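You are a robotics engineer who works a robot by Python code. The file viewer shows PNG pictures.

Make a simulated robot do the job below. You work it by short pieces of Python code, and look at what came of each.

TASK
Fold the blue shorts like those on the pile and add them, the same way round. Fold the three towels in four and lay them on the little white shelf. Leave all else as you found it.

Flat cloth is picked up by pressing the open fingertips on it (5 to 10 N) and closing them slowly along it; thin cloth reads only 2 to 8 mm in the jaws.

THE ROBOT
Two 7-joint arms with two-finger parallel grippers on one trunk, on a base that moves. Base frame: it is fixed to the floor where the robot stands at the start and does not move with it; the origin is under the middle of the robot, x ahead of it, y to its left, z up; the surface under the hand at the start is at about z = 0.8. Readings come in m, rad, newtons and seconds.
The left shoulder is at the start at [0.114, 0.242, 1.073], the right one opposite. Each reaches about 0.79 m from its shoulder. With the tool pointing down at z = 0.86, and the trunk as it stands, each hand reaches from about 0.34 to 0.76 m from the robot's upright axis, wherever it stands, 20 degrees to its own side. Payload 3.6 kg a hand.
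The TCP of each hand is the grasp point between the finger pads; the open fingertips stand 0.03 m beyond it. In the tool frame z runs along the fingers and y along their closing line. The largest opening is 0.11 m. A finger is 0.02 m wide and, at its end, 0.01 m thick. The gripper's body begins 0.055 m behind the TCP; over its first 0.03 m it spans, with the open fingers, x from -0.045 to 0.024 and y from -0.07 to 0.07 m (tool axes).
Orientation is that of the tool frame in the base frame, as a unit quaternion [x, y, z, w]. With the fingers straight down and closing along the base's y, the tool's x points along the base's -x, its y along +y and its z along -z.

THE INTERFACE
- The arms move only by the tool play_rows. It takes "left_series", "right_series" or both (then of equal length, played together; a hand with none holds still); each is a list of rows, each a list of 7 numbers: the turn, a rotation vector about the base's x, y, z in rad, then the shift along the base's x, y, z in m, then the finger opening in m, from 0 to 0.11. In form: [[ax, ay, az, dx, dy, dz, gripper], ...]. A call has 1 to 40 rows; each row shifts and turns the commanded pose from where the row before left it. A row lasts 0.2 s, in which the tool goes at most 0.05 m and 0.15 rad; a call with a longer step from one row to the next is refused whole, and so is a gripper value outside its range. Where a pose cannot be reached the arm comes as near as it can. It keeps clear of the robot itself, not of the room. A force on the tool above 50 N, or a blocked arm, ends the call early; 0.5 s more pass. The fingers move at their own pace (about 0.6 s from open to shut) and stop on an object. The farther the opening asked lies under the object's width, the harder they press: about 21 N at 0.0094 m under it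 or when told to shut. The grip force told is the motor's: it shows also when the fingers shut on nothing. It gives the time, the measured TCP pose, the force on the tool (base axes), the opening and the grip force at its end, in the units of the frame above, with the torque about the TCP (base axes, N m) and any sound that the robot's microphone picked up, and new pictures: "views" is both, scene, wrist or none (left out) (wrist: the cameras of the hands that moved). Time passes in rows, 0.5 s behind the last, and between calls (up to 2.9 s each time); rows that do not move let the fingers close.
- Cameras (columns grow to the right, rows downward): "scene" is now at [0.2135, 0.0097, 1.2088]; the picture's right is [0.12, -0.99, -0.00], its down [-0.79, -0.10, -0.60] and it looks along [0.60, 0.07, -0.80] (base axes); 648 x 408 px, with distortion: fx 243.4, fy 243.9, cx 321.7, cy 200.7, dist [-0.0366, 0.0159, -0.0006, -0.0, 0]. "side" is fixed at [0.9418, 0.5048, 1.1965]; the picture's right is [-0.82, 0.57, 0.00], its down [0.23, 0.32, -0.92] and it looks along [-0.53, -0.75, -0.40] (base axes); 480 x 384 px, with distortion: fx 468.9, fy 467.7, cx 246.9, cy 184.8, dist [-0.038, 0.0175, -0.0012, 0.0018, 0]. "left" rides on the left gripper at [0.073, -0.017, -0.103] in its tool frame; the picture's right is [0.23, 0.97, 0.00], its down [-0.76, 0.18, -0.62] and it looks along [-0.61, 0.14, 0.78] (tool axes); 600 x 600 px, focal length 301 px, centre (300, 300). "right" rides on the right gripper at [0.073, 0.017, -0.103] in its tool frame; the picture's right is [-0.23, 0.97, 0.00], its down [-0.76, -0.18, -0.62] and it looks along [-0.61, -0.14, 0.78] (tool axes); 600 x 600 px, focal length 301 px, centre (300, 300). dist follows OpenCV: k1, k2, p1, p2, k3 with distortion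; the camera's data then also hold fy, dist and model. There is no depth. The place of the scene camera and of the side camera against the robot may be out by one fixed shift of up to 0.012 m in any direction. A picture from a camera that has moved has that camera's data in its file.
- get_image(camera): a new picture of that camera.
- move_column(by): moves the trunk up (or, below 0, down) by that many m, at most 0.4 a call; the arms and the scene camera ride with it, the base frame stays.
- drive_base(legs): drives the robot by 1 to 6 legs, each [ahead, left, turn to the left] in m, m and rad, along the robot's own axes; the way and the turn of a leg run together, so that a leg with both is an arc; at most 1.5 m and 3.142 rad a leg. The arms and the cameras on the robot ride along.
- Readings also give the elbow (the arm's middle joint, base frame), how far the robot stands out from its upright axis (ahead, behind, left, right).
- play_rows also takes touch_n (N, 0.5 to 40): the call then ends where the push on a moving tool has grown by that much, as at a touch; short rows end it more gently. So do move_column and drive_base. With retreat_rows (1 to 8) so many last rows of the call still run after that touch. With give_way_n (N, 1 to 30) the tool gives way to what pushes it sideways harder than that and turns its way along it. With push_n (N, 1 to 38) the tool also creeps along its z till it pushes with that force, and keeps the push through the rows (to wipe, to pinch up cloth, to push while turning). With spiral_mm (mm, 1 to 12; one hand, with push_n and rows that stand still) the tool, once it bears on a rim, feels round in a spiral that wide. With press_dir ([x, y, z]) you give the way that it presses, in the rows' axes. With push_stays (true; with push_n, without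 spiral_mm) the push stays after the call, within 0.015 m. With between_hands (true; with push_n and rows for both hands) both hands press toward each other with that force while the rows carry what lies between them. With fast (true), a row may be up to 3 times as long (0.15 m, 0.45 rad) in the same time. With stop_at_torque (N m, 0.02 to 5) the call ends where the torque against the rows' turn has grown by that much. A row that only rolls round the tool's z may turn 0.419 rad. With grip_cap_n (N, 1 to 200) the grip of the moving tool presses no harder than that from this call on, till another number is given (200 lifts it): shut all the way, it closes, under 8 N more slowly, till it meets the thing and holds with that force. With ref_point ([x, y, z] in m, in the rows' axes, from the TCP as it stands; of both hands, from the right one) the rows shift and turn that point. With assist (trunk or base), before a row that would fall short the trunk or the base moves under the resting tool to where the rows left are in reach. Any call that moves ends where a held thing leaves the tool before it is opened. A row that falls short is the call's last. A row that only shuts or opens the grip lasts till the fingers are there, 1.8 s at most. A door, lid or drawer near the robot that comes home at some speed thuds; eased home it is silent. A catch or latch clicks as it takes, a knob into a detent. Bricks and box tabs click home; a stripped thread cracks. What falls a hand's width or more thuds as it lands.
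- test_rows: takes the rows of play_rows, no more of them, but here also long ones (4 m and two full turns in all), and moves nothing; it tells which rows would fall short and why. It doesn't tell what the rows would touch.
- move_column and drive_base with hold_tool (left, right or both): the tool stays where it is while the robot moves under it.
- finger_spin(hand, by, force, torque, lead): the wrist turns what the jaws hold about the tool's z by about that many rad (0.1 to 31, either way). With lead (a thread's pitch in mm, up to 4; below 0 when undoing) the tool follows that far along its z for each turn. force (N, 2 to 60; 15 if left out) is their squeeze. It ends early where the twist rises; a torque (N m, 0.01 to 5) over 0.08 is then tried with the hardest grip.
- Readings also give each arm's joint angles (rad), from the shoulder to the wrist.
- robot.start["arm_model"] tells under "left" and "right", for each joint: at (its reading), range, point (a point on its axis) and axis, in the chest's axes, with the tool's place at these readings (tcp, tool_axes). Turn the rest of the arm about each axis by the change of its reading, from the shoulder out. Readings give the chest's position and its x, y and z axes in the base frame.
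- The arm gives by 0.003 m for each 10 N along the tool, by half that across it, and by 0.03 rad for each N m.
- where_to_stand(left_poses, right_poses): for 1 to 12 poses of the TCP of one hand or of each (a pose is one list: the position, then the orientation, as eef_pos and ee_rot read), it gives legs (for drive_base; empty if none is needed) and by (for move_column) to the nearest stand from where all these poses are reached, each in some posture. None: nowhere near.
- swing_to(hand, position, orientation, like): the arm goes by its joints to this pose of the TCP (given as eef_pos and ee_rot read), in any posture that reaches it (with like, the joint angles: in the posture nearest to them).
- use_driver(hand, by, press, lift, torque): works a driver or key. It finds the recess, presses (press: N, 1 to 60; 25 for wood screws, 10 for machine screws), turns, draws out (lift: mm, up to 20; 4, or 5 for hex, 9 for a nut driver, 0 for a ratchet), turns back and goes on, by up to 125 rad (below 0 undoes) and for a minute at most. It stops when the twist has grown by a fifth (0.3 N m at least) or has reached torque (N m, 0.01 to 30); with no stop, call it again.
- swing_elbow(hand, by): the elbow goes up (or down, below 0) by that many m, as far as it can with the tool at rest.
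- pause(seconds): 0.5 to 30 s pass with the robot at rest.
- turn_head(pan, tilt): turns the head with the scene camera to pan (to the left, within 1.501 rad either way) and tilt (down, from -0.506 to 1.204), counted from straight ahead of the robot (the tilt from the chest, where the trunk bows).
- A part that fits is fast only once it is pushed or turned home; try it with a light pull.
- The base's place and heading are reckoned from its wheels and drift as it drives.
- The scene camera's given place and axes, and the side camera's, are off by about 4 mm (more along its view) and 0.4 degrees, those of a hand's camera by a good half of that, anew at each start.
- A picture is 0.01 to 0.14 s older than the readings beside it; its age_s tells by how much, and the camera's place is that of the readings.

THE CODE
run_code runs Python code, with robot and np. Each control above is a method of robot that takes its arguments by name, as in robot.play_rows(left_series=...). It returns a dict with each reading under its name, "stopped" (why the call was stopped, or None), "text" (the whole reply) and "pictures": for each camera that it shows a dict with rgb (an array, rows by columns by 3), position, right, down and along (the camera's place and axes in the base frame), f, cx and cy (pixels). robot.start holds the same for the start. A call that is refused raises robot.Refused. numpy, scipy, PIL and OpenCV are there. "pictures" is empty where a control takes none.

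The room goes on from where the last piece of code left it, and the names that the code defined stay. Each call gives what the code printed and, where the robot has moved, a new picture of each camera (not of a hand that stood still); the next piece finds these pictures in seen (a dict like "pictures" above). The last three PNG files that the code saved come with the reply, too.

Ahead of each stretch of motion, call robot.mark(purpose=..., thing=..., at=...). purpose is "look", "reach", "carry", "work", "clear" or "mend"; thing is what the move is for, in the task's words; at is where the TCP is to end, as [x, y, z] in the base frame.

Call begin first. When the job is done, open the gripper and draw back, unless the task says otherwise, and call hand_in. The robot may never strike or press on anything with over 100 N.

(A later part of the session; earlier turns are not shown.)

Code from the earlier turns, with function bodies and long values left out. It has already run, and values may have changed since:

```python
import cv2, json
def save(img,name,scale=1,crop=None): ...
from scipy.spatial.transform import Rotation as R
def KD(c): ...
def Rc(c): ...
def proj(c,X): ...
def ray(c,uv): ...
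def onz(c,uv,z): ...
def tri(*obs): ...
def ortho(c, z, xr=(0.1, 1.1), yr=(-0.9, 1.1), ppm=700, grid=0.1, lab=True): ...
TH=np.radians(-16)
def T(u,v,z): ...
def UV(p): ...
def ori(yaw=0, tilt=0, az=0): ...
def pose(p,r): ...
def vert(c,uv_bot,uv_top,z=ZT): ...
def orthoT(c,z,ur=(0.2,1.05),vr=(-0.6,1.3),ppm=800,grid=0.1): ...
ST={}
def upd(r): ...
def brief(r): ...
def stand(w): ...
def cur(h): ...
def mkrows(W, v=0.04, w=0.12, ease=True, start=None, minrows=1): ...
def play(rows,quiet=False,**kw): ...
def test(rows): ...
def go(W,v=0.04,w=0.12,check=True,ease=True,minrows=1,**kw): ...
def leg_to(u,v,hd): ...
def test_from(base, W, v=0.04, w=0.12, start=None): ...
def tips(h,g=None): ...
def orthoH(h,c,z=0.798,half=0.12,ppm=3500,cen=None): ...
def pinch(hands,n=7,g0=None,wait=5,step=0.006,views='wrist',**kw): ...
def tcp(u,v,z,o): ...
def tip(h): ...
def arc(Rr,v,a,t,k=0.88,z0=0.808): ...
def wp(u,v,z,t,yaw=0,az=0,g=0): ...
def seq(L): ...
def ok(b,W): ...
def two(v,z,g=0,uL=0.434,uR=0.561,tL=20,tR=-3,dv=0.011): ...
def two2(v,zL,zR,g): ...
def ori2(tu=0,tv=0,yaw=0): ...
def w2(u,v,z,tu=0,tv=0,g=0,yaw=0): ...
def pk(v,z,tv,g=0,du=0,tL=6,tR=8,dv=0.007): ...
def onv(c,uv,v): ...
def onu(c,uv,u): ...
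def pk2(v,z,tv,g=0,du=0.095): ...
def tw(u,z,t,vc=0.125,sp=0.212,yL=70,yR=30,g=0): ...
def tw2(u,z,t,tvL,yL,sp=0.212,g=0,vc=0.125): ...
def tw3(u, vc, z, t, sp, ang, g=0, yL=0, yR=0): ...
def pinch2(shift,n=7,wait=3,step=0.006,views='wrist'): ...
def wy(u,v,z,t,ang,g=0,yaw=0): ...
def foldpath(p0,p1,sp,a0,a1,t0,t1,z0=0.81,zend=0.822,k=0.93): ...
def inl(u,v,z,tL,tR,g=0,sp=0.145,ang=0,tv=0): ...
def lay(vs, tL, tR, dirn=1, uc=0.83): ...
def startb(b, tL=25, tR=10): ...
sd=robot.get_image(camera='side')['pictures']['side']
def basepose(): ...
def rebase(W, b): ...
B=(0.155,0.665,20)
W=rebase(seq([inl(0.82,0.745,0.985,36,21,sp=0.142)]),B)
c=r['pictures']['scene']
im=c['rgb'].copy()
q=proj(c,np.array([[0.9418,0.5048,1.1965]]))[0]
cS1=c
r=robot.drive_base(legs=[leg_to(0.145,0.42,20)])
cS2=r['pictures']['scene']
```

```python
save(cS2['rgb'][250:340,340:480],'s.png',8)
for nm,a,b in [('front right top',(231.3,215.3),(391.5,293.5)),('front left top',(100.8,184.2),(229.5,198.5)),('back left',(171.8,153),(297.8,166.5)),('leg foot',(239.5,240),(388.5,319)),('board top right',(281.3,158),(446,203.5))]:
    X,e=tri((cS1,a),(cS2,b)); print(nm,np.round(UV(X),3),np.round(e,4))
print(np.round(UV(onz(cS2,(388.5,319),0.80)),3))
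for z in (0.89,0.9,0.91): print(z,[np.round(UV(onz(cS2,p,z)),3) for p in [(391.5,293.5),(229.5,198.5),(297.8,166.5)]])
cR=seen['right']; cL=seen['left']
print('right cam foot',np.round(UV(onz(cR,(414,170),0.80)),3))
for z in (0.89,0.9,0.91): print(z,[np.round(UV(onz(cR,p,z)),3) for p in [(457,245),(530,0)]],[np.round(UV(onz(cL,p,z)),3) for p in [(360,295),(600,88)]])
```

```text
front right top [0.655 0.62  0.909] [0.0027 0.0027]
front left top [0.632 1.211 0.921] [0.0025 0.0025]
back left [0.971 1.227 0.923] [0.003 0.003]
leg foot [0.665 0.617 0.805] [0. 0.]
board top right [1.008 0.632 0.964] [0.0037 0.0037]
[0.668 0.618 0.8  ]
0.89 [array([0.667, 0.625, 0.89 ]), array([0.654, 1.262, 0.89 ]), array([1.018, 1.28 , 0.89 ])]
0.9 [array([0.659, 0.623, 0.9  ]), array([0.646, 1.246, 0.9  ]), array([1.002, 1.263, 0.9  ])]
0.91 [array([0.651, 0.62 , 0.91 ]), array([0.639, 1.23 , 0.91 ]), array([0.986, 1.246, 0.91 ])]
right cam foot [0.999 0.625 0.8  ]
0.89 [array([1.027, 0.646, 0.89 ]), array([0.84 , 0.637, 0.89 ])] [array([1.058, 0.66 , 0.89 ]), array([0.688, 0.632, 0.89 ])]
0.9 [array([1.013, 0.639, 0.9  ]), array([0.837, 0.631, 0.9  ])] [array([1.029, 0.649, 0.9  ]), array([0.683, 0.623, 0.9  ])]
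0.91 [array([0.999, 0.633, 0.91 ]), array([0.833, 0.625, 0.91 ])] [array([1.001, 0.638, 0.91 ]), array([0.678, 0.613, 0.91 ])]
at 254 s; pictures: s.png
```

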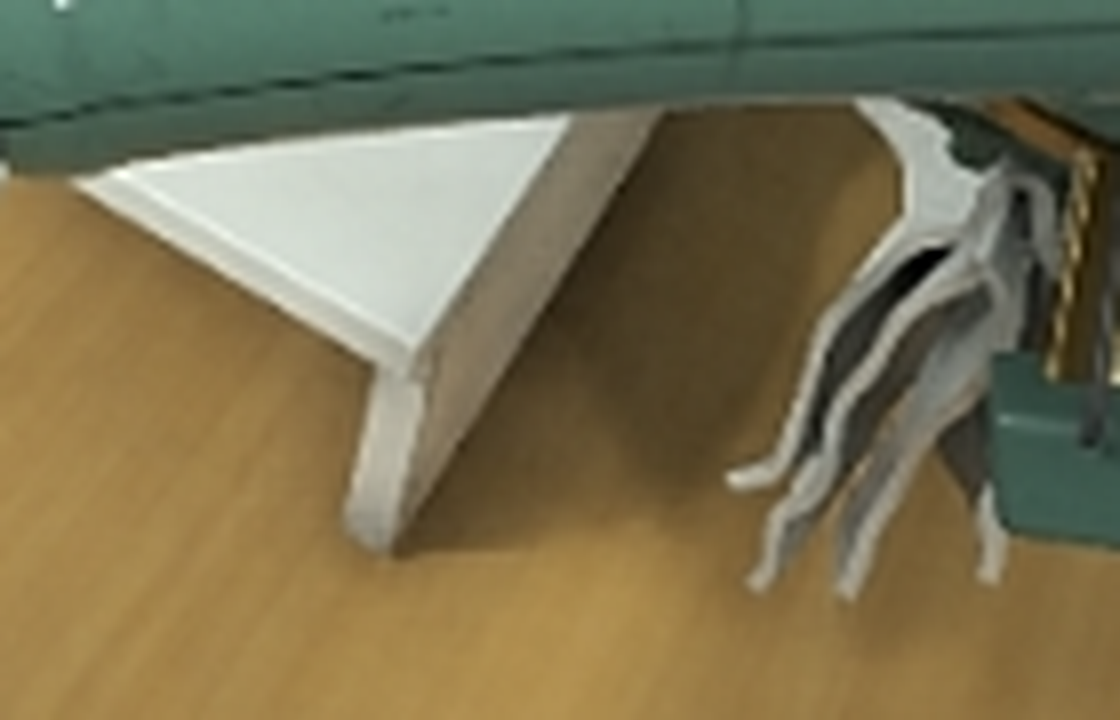

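```python
robot.mark(purpose='carry',thing='grey towel',at=list(map(float,T(0.725,0.745,1.007))))
r=robot.drive_base(legs=[leg_to(0.148,0.653,21)]); upd(r); brief(r)
print(tip('left'),tip('right'))
save(r['pictures']['scene']['rgb'][180:380,330:560],'s.png',5)
```

```text
t=256.4 stop=None
 left uvz=[0.7245 0.7458 1.0077] F=[0.  0.6 0.1] w=0.0120 gf=17.9
 right uvz=[0.8725 0.7489 1.0106] F=[0.5 0.9 0.1] w=0.0085 gf=14.8
 base uv=[0.1494 0.6553] head=21.2 chest=[0.3813, 0.5931, 1.176]
[0.741  0.7462 0.9851] [0.8824 0.7491 0.9844]
at 256 s; pictures: scene, right, left, side, s.png
```

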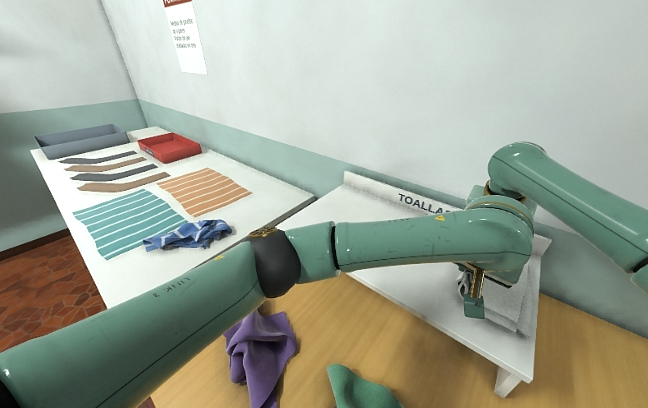

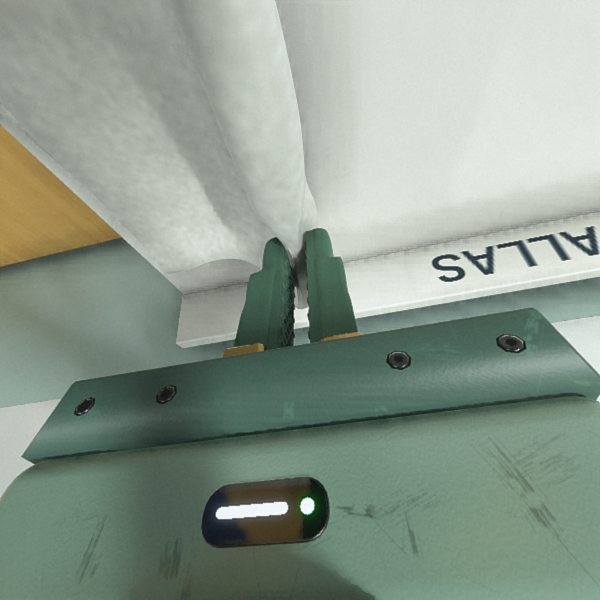

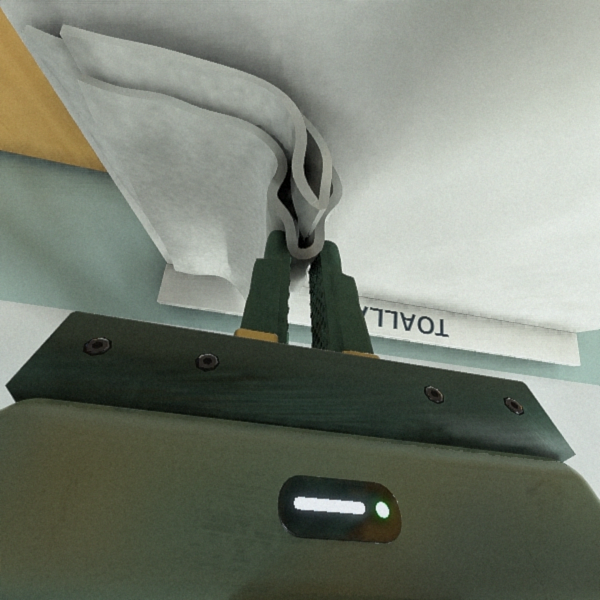

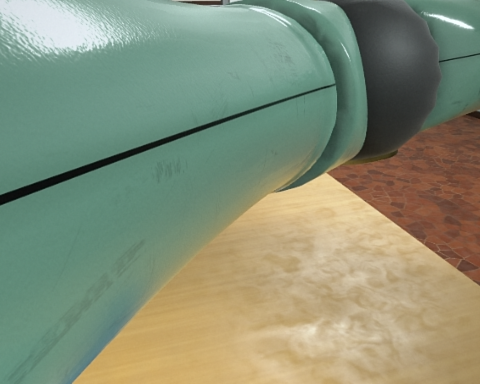

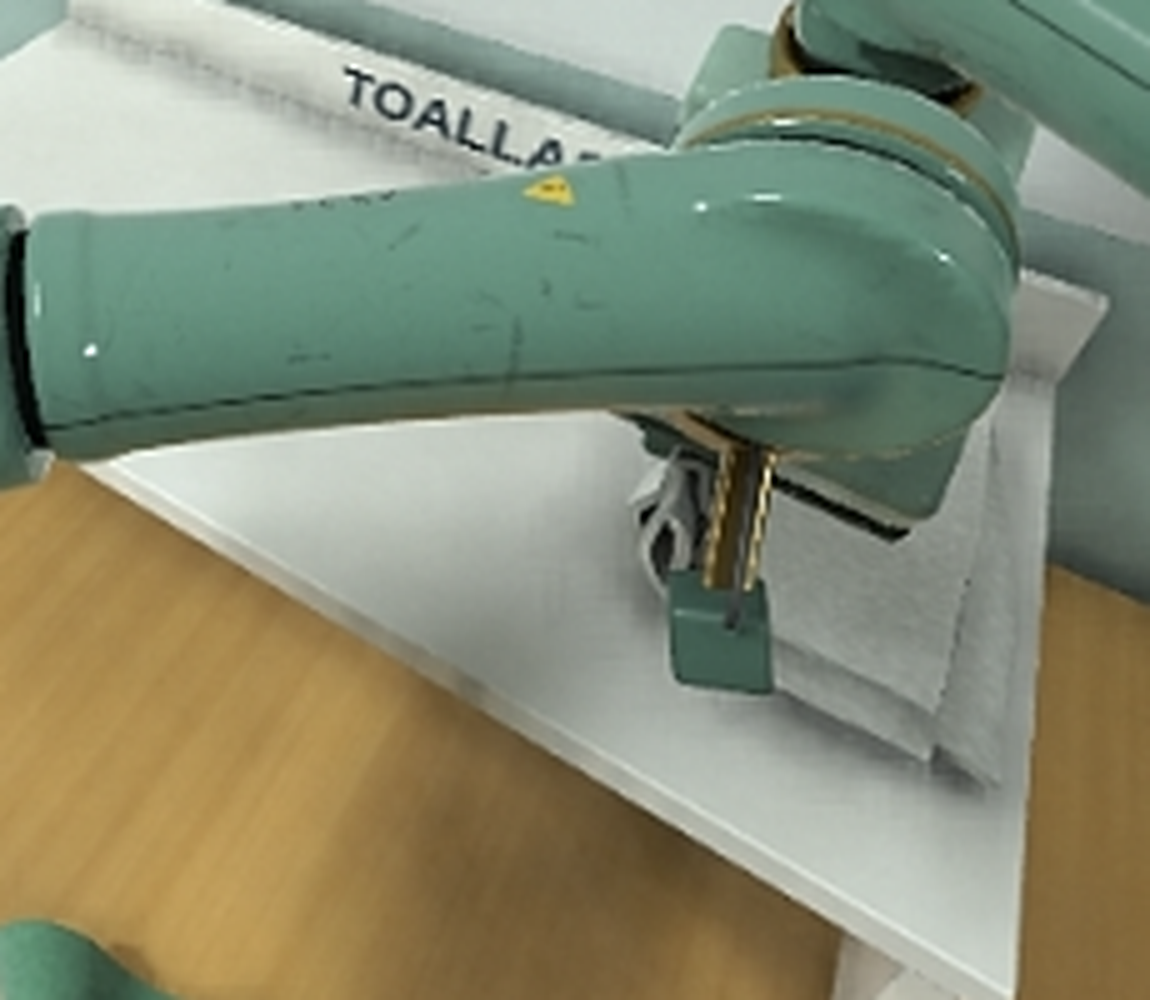

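```python
a=orthoT(seen['scene'],0.915,(0.62,1.0),(0.57,0.9),2200,0.05)
b=orthoT(seen['left'],0.915,(0.62,1.0),(0.57,0.9),2200,0.05)
save(np.hstack([a,b]),'o.png')
for nm,p,q in [('c1',(330+1000/5,180+785/5),(27,27)),('c2',(330+930/5,180+762/5),(64,26)),('c3',(330+935/5,180+705/5),(84,70))]:
    X,e=tri((seen['scene'],p),(seen['left'],q)); print(nm,np.round(UV(X),3),np.round(e,4))
```

```text
c1 [0.697 0.636 0.945] [0.0005 0.0005]
c2 [0.684 0.657 0.954] [0.0015 0.0015]
c3 [0.693 0.662 0.964] [0.0024 0.0024]
at 256 s; pictures: o.png
```

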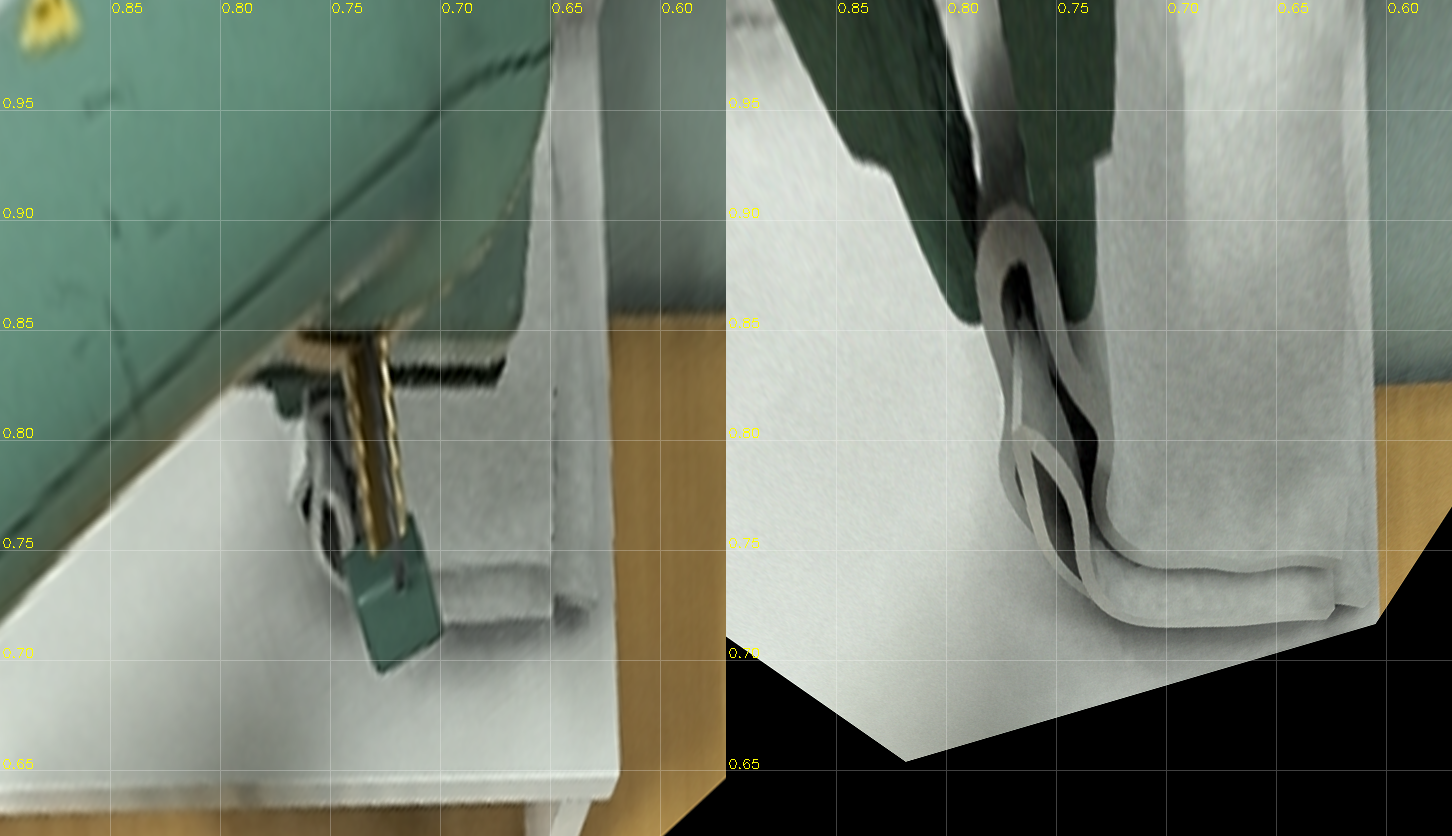

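```python
R2=seen['right'];L2=seen['left']
save(np.hstack([cR['rgb'][220:320,420:520],R2['rgb'][260:360,140:240],L2['rgb'][230:330,120:220]]),'w.png',5)
for nm,obs in [('junction',[(cR,(456,245)),(R2,(182,293))]),('junction3',[(cR,(456,245)),(R2,(182,293)),(L2,(166,265))]),('board top',[(cR,(474,296)),(R2,(177,342))]),('board top L',[(R2,(177,342)),(L2,(158,301))])]:
    X,e=tri(*obs); print(nm,np.round(UV(X),3),np.round(e,4))
```

```text
junction [0.98  0.623 0.923] [0.0008 0.0008]
junction3 [0.977 0.622 0.926] [0.0004 0.0036 0.0036]
board top [0.985 0.622 0.97 ] [0.0007 0.0007]
board top L [0.982 0.622 0.972] [0.0023 0.0023]
at 256 s; pictures: w.png
```

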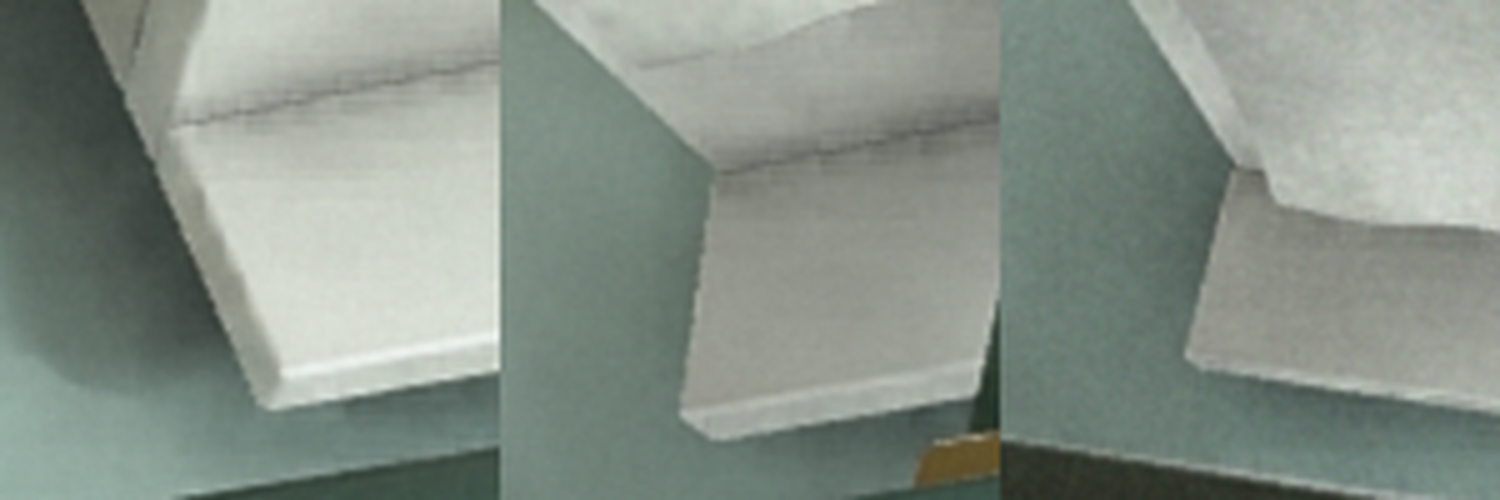

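```python
uc=0.808
best=None
for tv in (-25,-20,-15,-10,-5):
    W=seq([inl(uc+0.002,0.77,0.966,37,22,sp=0.141,ang=1,tv=tv*0.5),inl(uc,0.788,0.949,38,23,sp=0.141,ang=1,tv=tv)])
    W2=seq([inl(uc,0.79,0.949,38,23,0.03,sp=0.141,ang=1,tv=tv),inl(uc-0.008,0.812,0.958,40,25,0.035,sp=0.141,ang=1,tv=tv),inl(uc-0.03,0.82,1.0,42,27,0.035,sp=0.141,ang=1,tv=tv*0.5)])
    t=test(mkrows({h:W[h]+W2[h] for h in W},0.02)); print(tv,t[:150])
    if best is None and 'every row' in t: best=(tv,W,W2)
print(best[0] if best else None)
```

```text
-25 right hand would fall short: row 3, 4, 5 (row 3: the arm is stretched; short by 0.011 m and 0.07 rad; the last pose is in reach with the trunk moved b
-20 right hand would fall short: row 3, 4, 5 (row 3: the arm is stretched; short by 0.007 m and 0.035 rad; the last pose is in reach with the trunk moved 
-15 right hand would fall short: row 3, 4 (row 3: the arm is stretched; short by 0.005 m and 0.017 rad; the last pose is in reach with the trunk moved by 
-10 right hand would fall short: row 4 (row 4: the arm is stretched; short by 0.01 m and 0.017 rad; the last pose is in reach with the trunk moved by -0.1
-5 every row is in reach
-5
at 256 s; pictures: scene, side
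```

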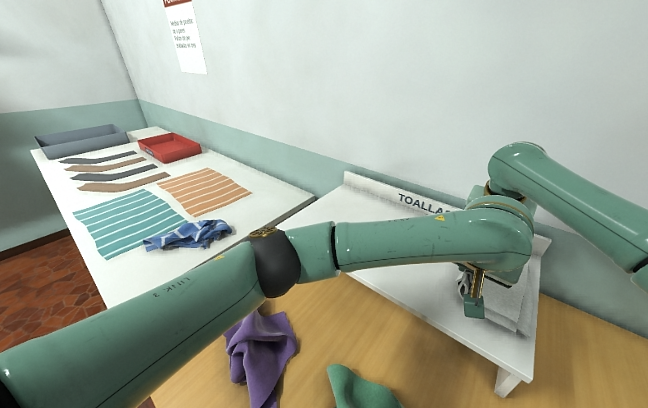

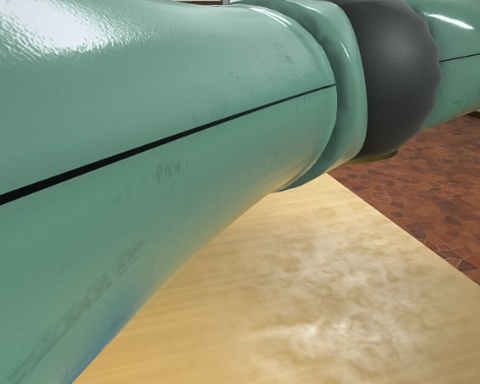

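```python
uc=0.802
best=None
for tv in (-25,-20,-15):
  for tL,tR in ((42,28),(45,31)):
    W=seq([inl(uc+0.004,0.77,0.967,tL-3,tR-3,sp=0.141,ang=1,tv=tv*0.5),inl(uc,0.788,0.950,tL,tR,sp=0.141,ang=1,tv=tv)])
    W2=seq([inl(uc,0.792,0.950,tL,tR,0.03,sp=0.141,ang=1,tv=tv),inl(uc-0.008,0.812,0.958,tL+1,tR+1,0.035,sp=0.141,ang=1,tv=tv*0.9),inl(uc-0.035,0.82,1.0,tL+2,tR+2,0.035,sp=0.141,ang=1,tv=tv*0.5)])
    t=test(mkrows({h:W[h]+W2[h] for h in W},0.02)); print(tv,tL,t[:150])
    if best is None and 'every row' in t: best=(tv,tL,tR,W,W2)
print(best[:3] if best else None)
if best:
    W=best[3]
    robot.mark(purpose='carry',thing='grey towel',at=list(map(float,W['left'][-1][0])))
    r=go(W,v=0.015,w=0.08,views='wrist')
```

```text
-25 42 right hand would fall short: row 4, 5 (row 4: the arm is stretched; short by 0.011 m and 0.07 rad; the last pose is in reach with the trunk moved by -
-25 45 right hand would fall short: row 5 (row 5: the arm is stretched; short by 0.016 m and 0.052 rad; the last pose is in reach with the trunk moved by -0.
-20 42 right hand would fall short: row 4, 5 (row 4: the arm is stretched; short by 0.005 m and 0.017 rad; the last pose is in reach with the trunk moved by 
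-20 45 every row is in reach
-15 42 every row is in reach
-15 45 every row is in reach
(-20, 45, 31)
t=258.0 stop=None
 left uvz=[0.711  0.7938 0.9687] F=[0.2 0.6 0.1] w=0.0120 gf=17.9
 right uvz=[0.8583 0.7977 0.9729] F=[0.9 0.  0.5] w=0.0084 gf=13.8
 base uv=[0.1493 0.6552] head=21.2 chest=[0.3816, 0.5936, 1.1761]
 left joints allow a turn about the tool's z of: [3.316, -1.396]
 right joints allow a turn about the tool's z of: [1.745, -4.363]
at 258 s; pictures: scene, right, left, side
```

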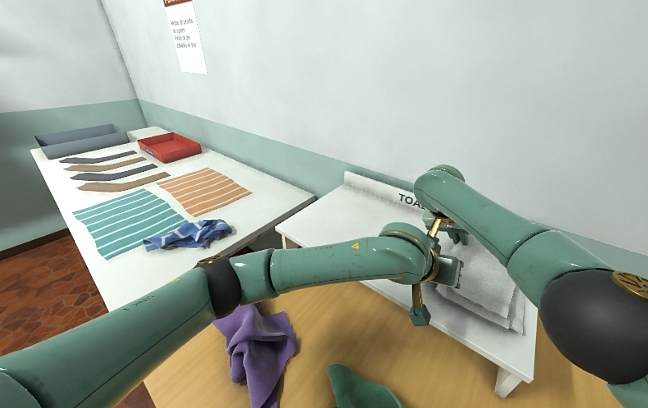

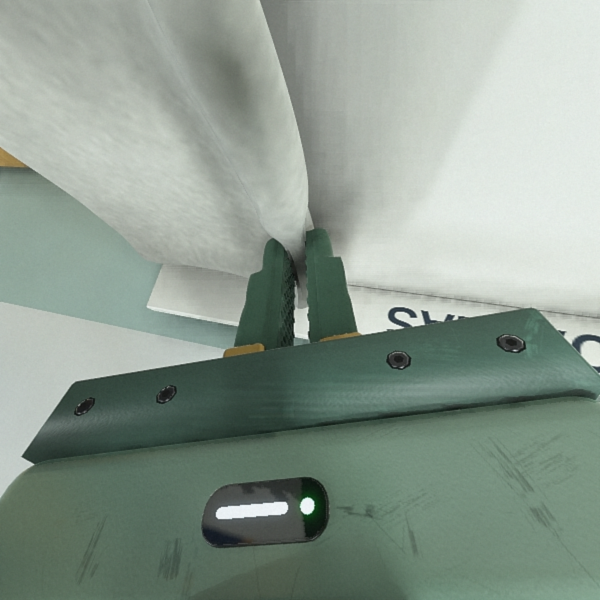

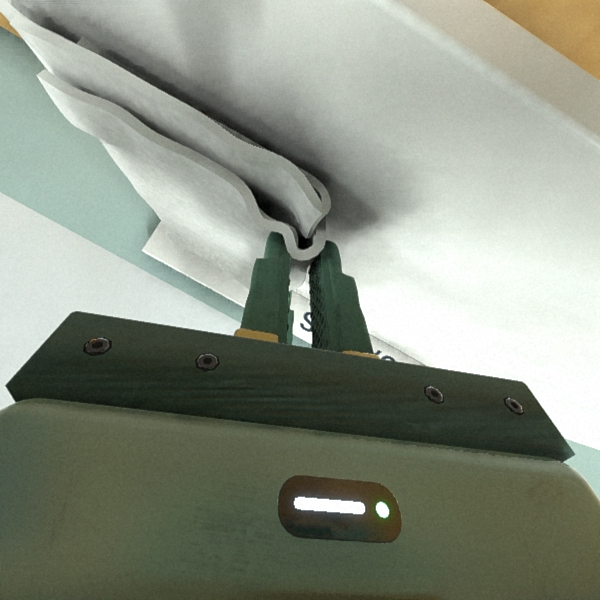

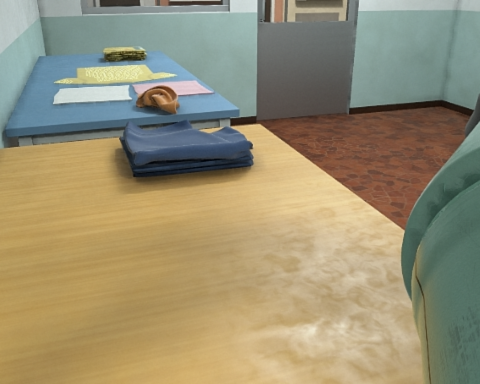

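```python
W2=best[4]
W3={'left':W2['left']+[w2(0.64,0.90,1.05,35,0,0.036)],'right':W2['right']+[w2(0.80,0.72,1.05,30,0,0.036)]}
print(test(mkrows(W3,0.025)))
robot.mark(purpose='clear',thing='grey towel',at=list(map(float,W3['left'][-1][0])))
rows=mkrows({h:W2[h][:1] for h in W2},minrows=3)
rows2=mkrows({h:W3[h][1:] for h in W3},0.025,start={h:W2[h][0] for h in W2})
rows={h:np.vstack([rows[h],rows2[h]]) for h in rows}
t=test(rows); print(t)
if 'every row' in t: r=play(rows,views='both')
```

```text
every row is in reach
every row is in reach
t=261.2 stop=None
 left uvz=[0.6243 0.9004 1.0728] F=[ 0.3  0.3 -0.4] w=0.0349 gf=0.0
 right uvz=[0.7851 0.7211 1.0741] F=[0.8 0.  0.2] w=0.0349 gf=0.1
 base uv=[0.1492 0.6553] head=21.2 chest=[0.3815, 0.594, 1.1761]
 left joints allow a turn about the tool's z of: [4.538, -1.396]
 right joints allow a turn about the tool's z of: [0.873, -5.061]
at 261 s; pictures: scene, right, left, side
```

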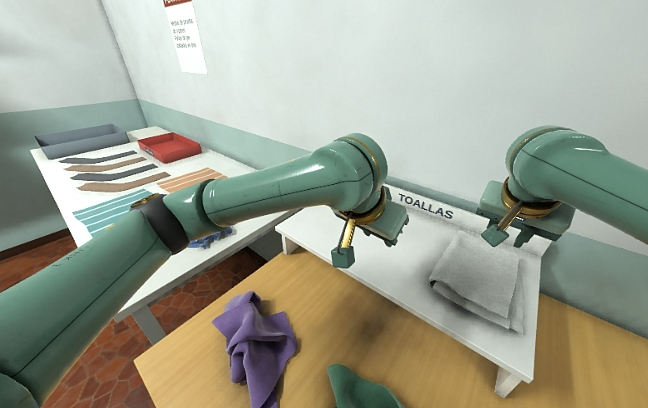

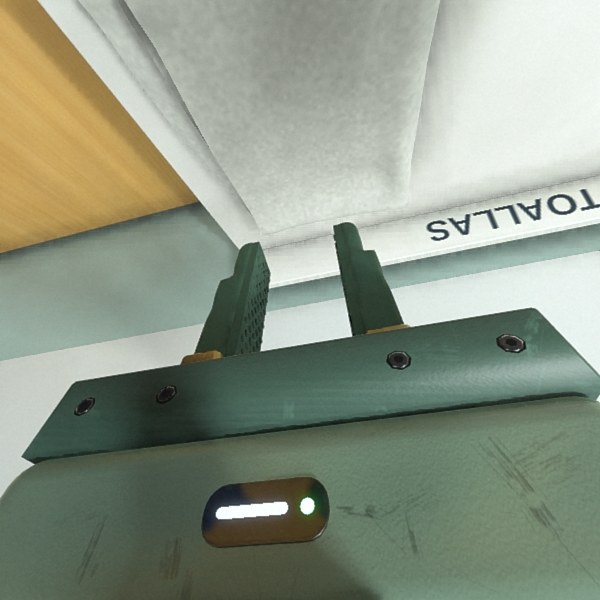

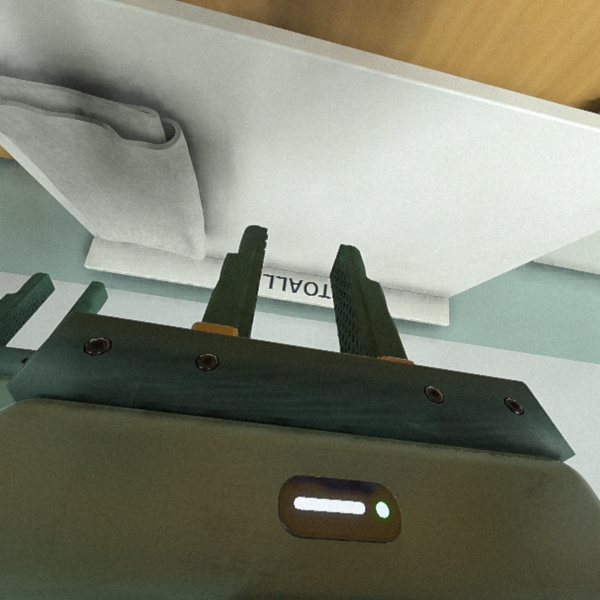

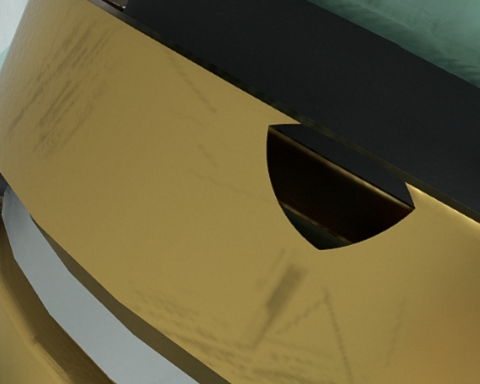

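```python
a=orthoT(seen['scene'],0.935,(0.62,1.0),(0.57,0.9),2000,0.05)
b=orthoT(seen['left'],0.935,(0.62,1.0),(0.57,0.9),2000,0.05)
save(np.hstack([a,b]),'o.png')
cS3=seen['scene']
robot.mark(purpose='look',thing='green and purple towels',at=list(map(float,cur('left')[0])))
r=robot.turn_head(pan=0.2,tilt=1.05); upd(r); cS4=r['pictures']['scene']
save(cS4['rgb'],'s.png',2)
save(orthoT(cS4,0.82,(0.25,0.7),(0.55,1.28),1900,0.05),'o2.png')
```

```text
at 262 s; pictures: scene, side, o.png, s.png, o2.png
```

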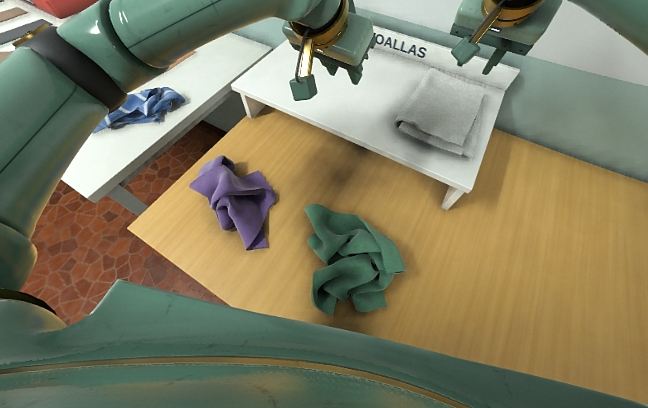

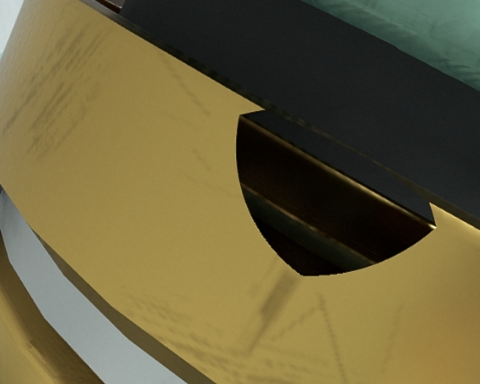

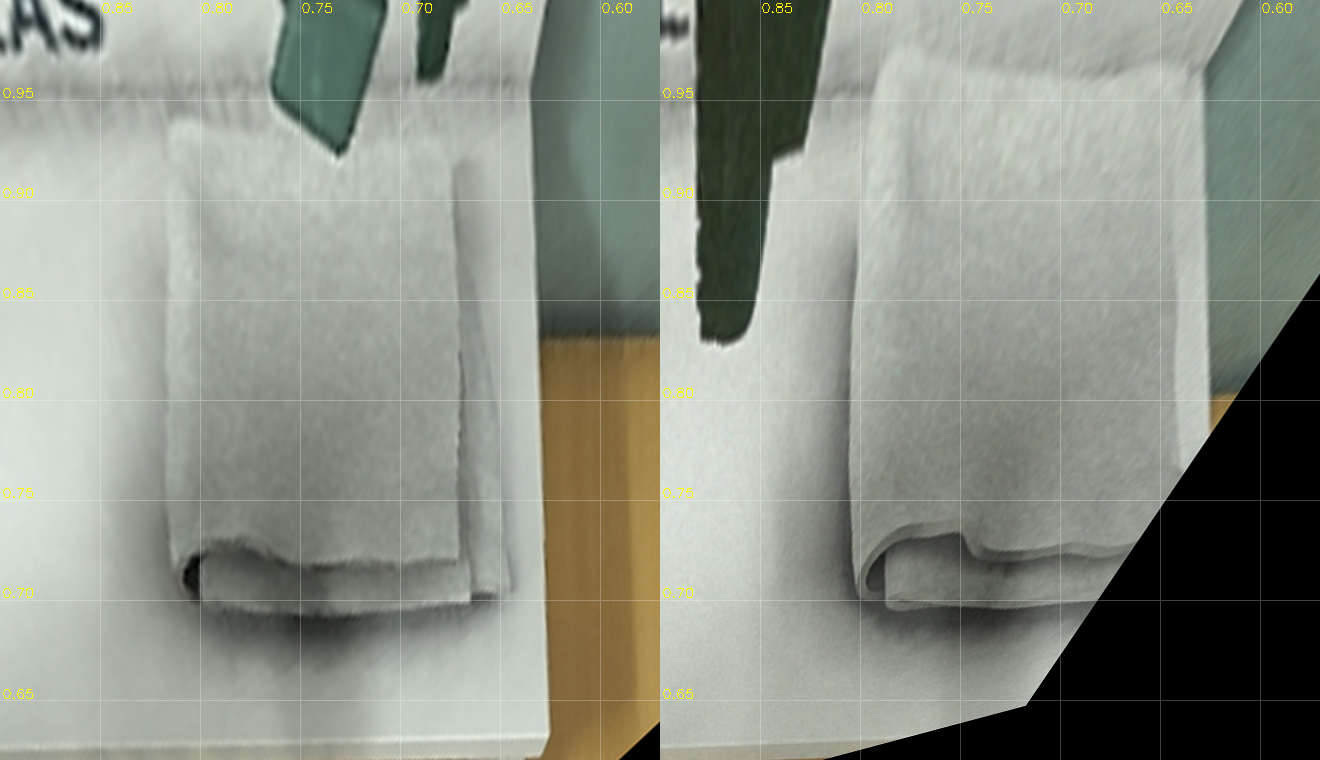

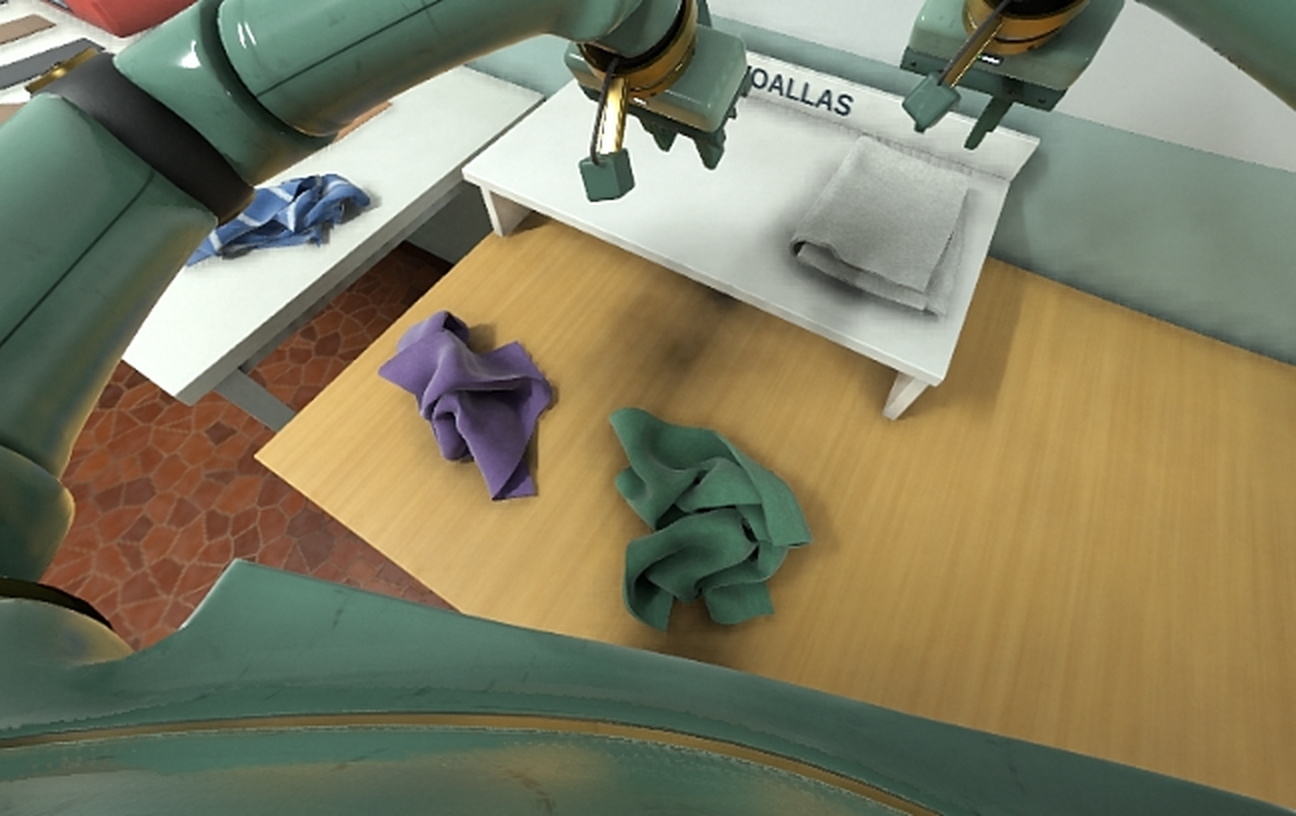

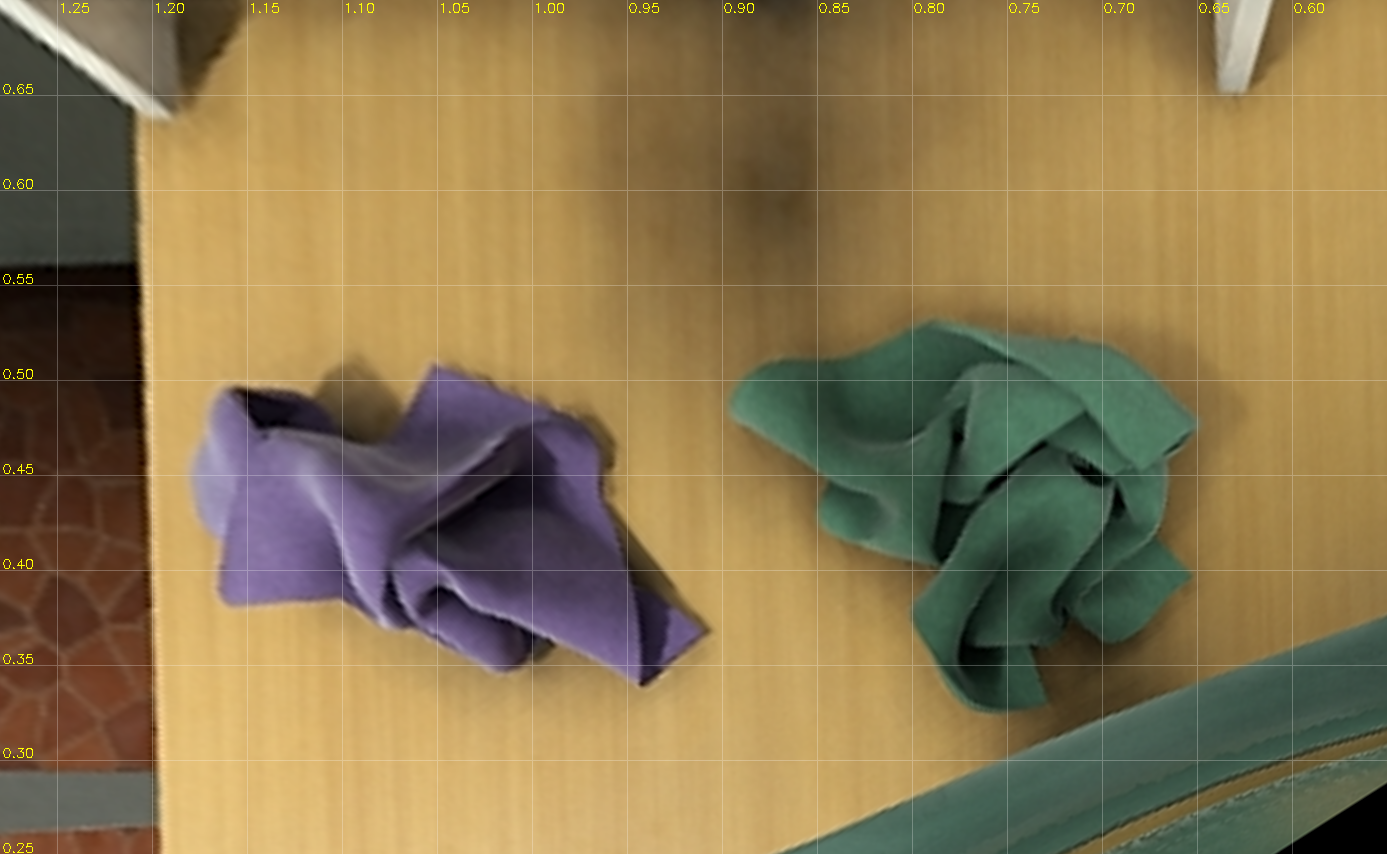

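```python
ims=[robot.get_image(camera='scene')['pictures']['scene'] for _ in range(3)]
avg=np.mean([i['rgb'].astype(float) for i in ims+[cS4]],axis=0)
g=(255*(avg/255)**0.7).clip(0,255).astype(np.uint8)
save(g[195:325,295:415],'g.png',8)
save(g[145:260,180:290],'p.png',8)
g2=(255*(cS2['rgb']/255)**0.7).astype(np.uint8)
save(g2[290:408,215:335],'g2.png',8)
```

```text
at 262 s; pictures: g.png, p.png, g2.png
```

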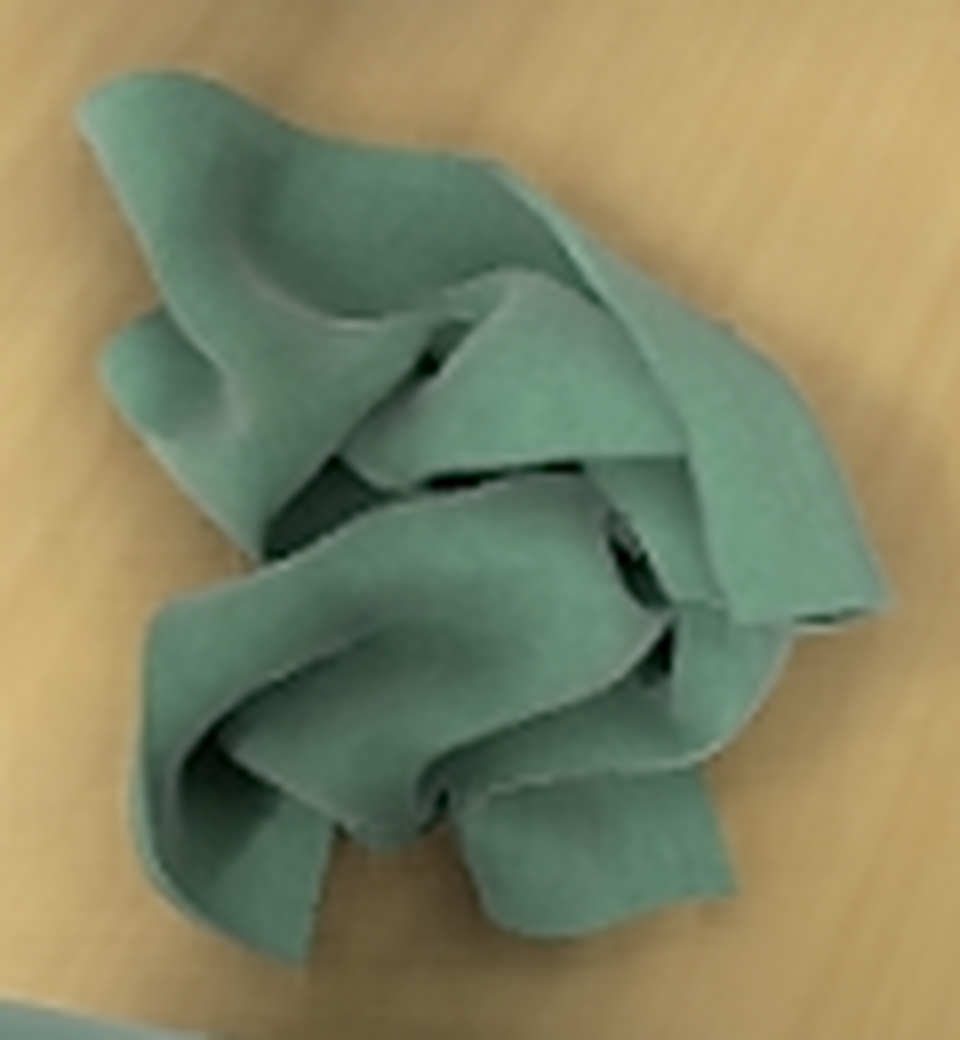

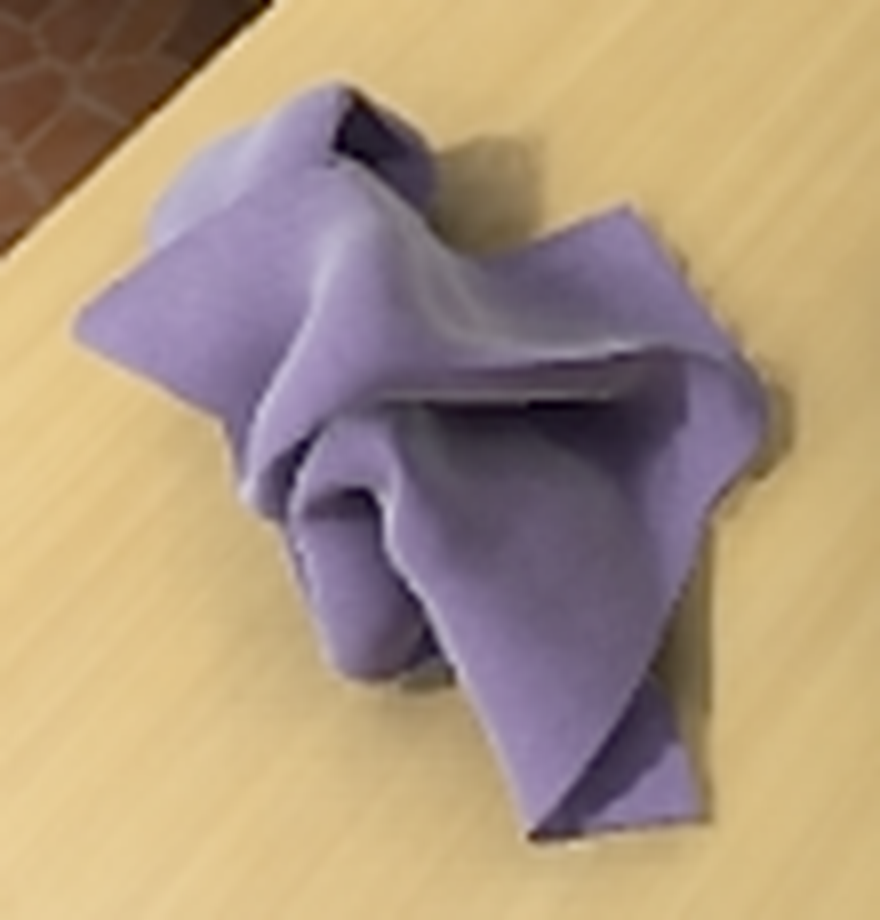

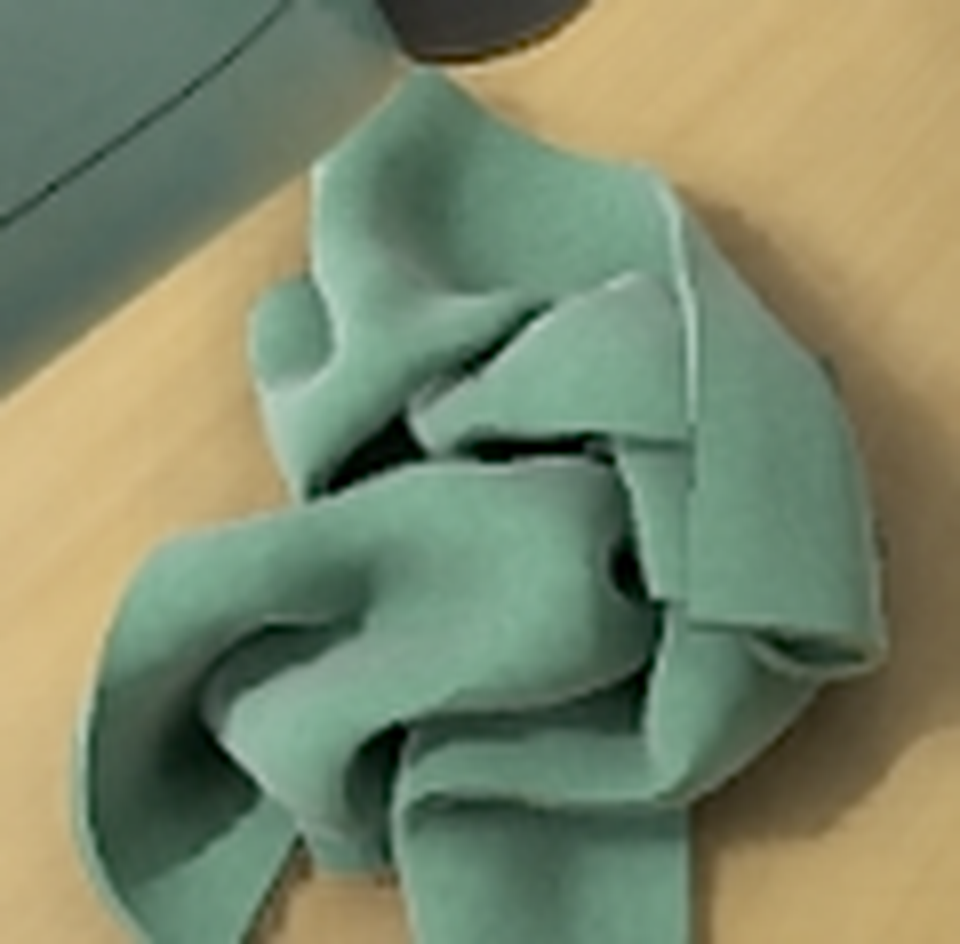

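```python
pA=UV(onz(cS4,(295+737/8,195+892/8),0.805)); pB=UV(onz(cS4,(295+300/8,195+967/8),0.805)); print(pA,pB)
for b in [(-0.03,0.52,15),(-0.02,0.56,10),(-0.03,0.6,0)]:
    W={'left':[w2(b[0]+0.45,b[1]+0.3,0.95,10,0,0.036,20),wy(0.34,0.82,0.93,10,30,0.036),wy(0.34,0.74,0.82,10,40,0.036)],'right':[w2(b[0]+0.45,b[1],0.95,10,0,0.036,20),wy(0.395,0.675,0.82,12,65,0.036),wy(0.395,0.53,0.84,12,50,0.0)]}
    print(b,test_from(b,W,0.06,0.2)[:200])
```

```text
[0.4    0.6492 0.805 ] [0.3306 0.728  0.805 ]
(-0.03, 0.52, 15) every row is in reach
(-0.02, 0.56, 10) every row is in reach
(-0.03, 0.6, 0) every row is in reach
at 262 s; pictures: scene, side
```

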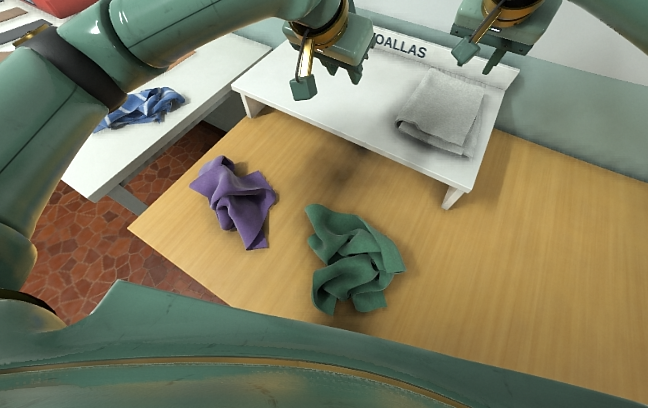

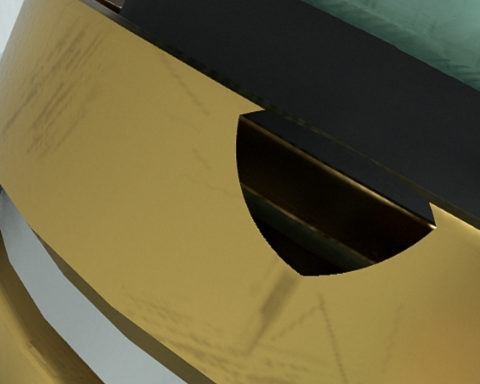

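```python
robot.mark(purpose='reach',thing='green towel',at=list(map(float,T(0.39,0.66,0.865))))
r=robot.drive_base(legs=[leg_to(-0.025,0.55,10)]); upd(r); brief(r)
r=robot.turn_head(pan=0.0,tilt=0.9); upd(r)
W={'left':[wy(0.40,0.80,0.99,15,15,0.036),wy(0.35,0.84,0.93,10,25,0.036)],'right':[wy(0.45,0.60,0.94,15,35,0.036),wy(0.385,0.66,0.842,12,62,0.036)]}
r=go(W,v=0.04,w=0.14,views='both')
P=r['pictures']
save(orthoH('right',P['right'],0.805,0.1,4000),'w.png')
save(orthoT(P['scene'],0.81,(0.25,0.62),(0.5,0.95),2000,0.05),'o.png')
```

```text
t=264.4 stop=None
 left uvz=[0.4889 0.699  1.073 ] F=[ 0.3  0.3 -0.1] w=0.0349 gf=0.1
 right uvz=[0.6122 0.4911 1.075 ] F=[0.8 0.2 0. ] w=0.0349 gf=0.2
 base uv=[-0.0224  0.5482] head=10.2 chest=[0.1851, 0.5288, 1.1761]
t=268.3 stop=None
 left uvz=[0.3452 0.838  0.9584] F=[ 0.7  0.6 -0.1] w=0.0349 gf=0.0
 right uvz=[0.3819 0.6546 0.8695] F=[0.4 0.4 0.2] w=0.0349 gf=0.0
 base uv=[-0.0224  0.5482] head=10.2 chest=[0.1858, 0.5291, 1.1758]
 left joints allow a turn about the tool's z of: [5.585, -0.873]
 right joints allow a turn about the tool's z of: [1.745, -4.189]
at 268 s; pictures: scene, right, left, side, w.png, o.png
```

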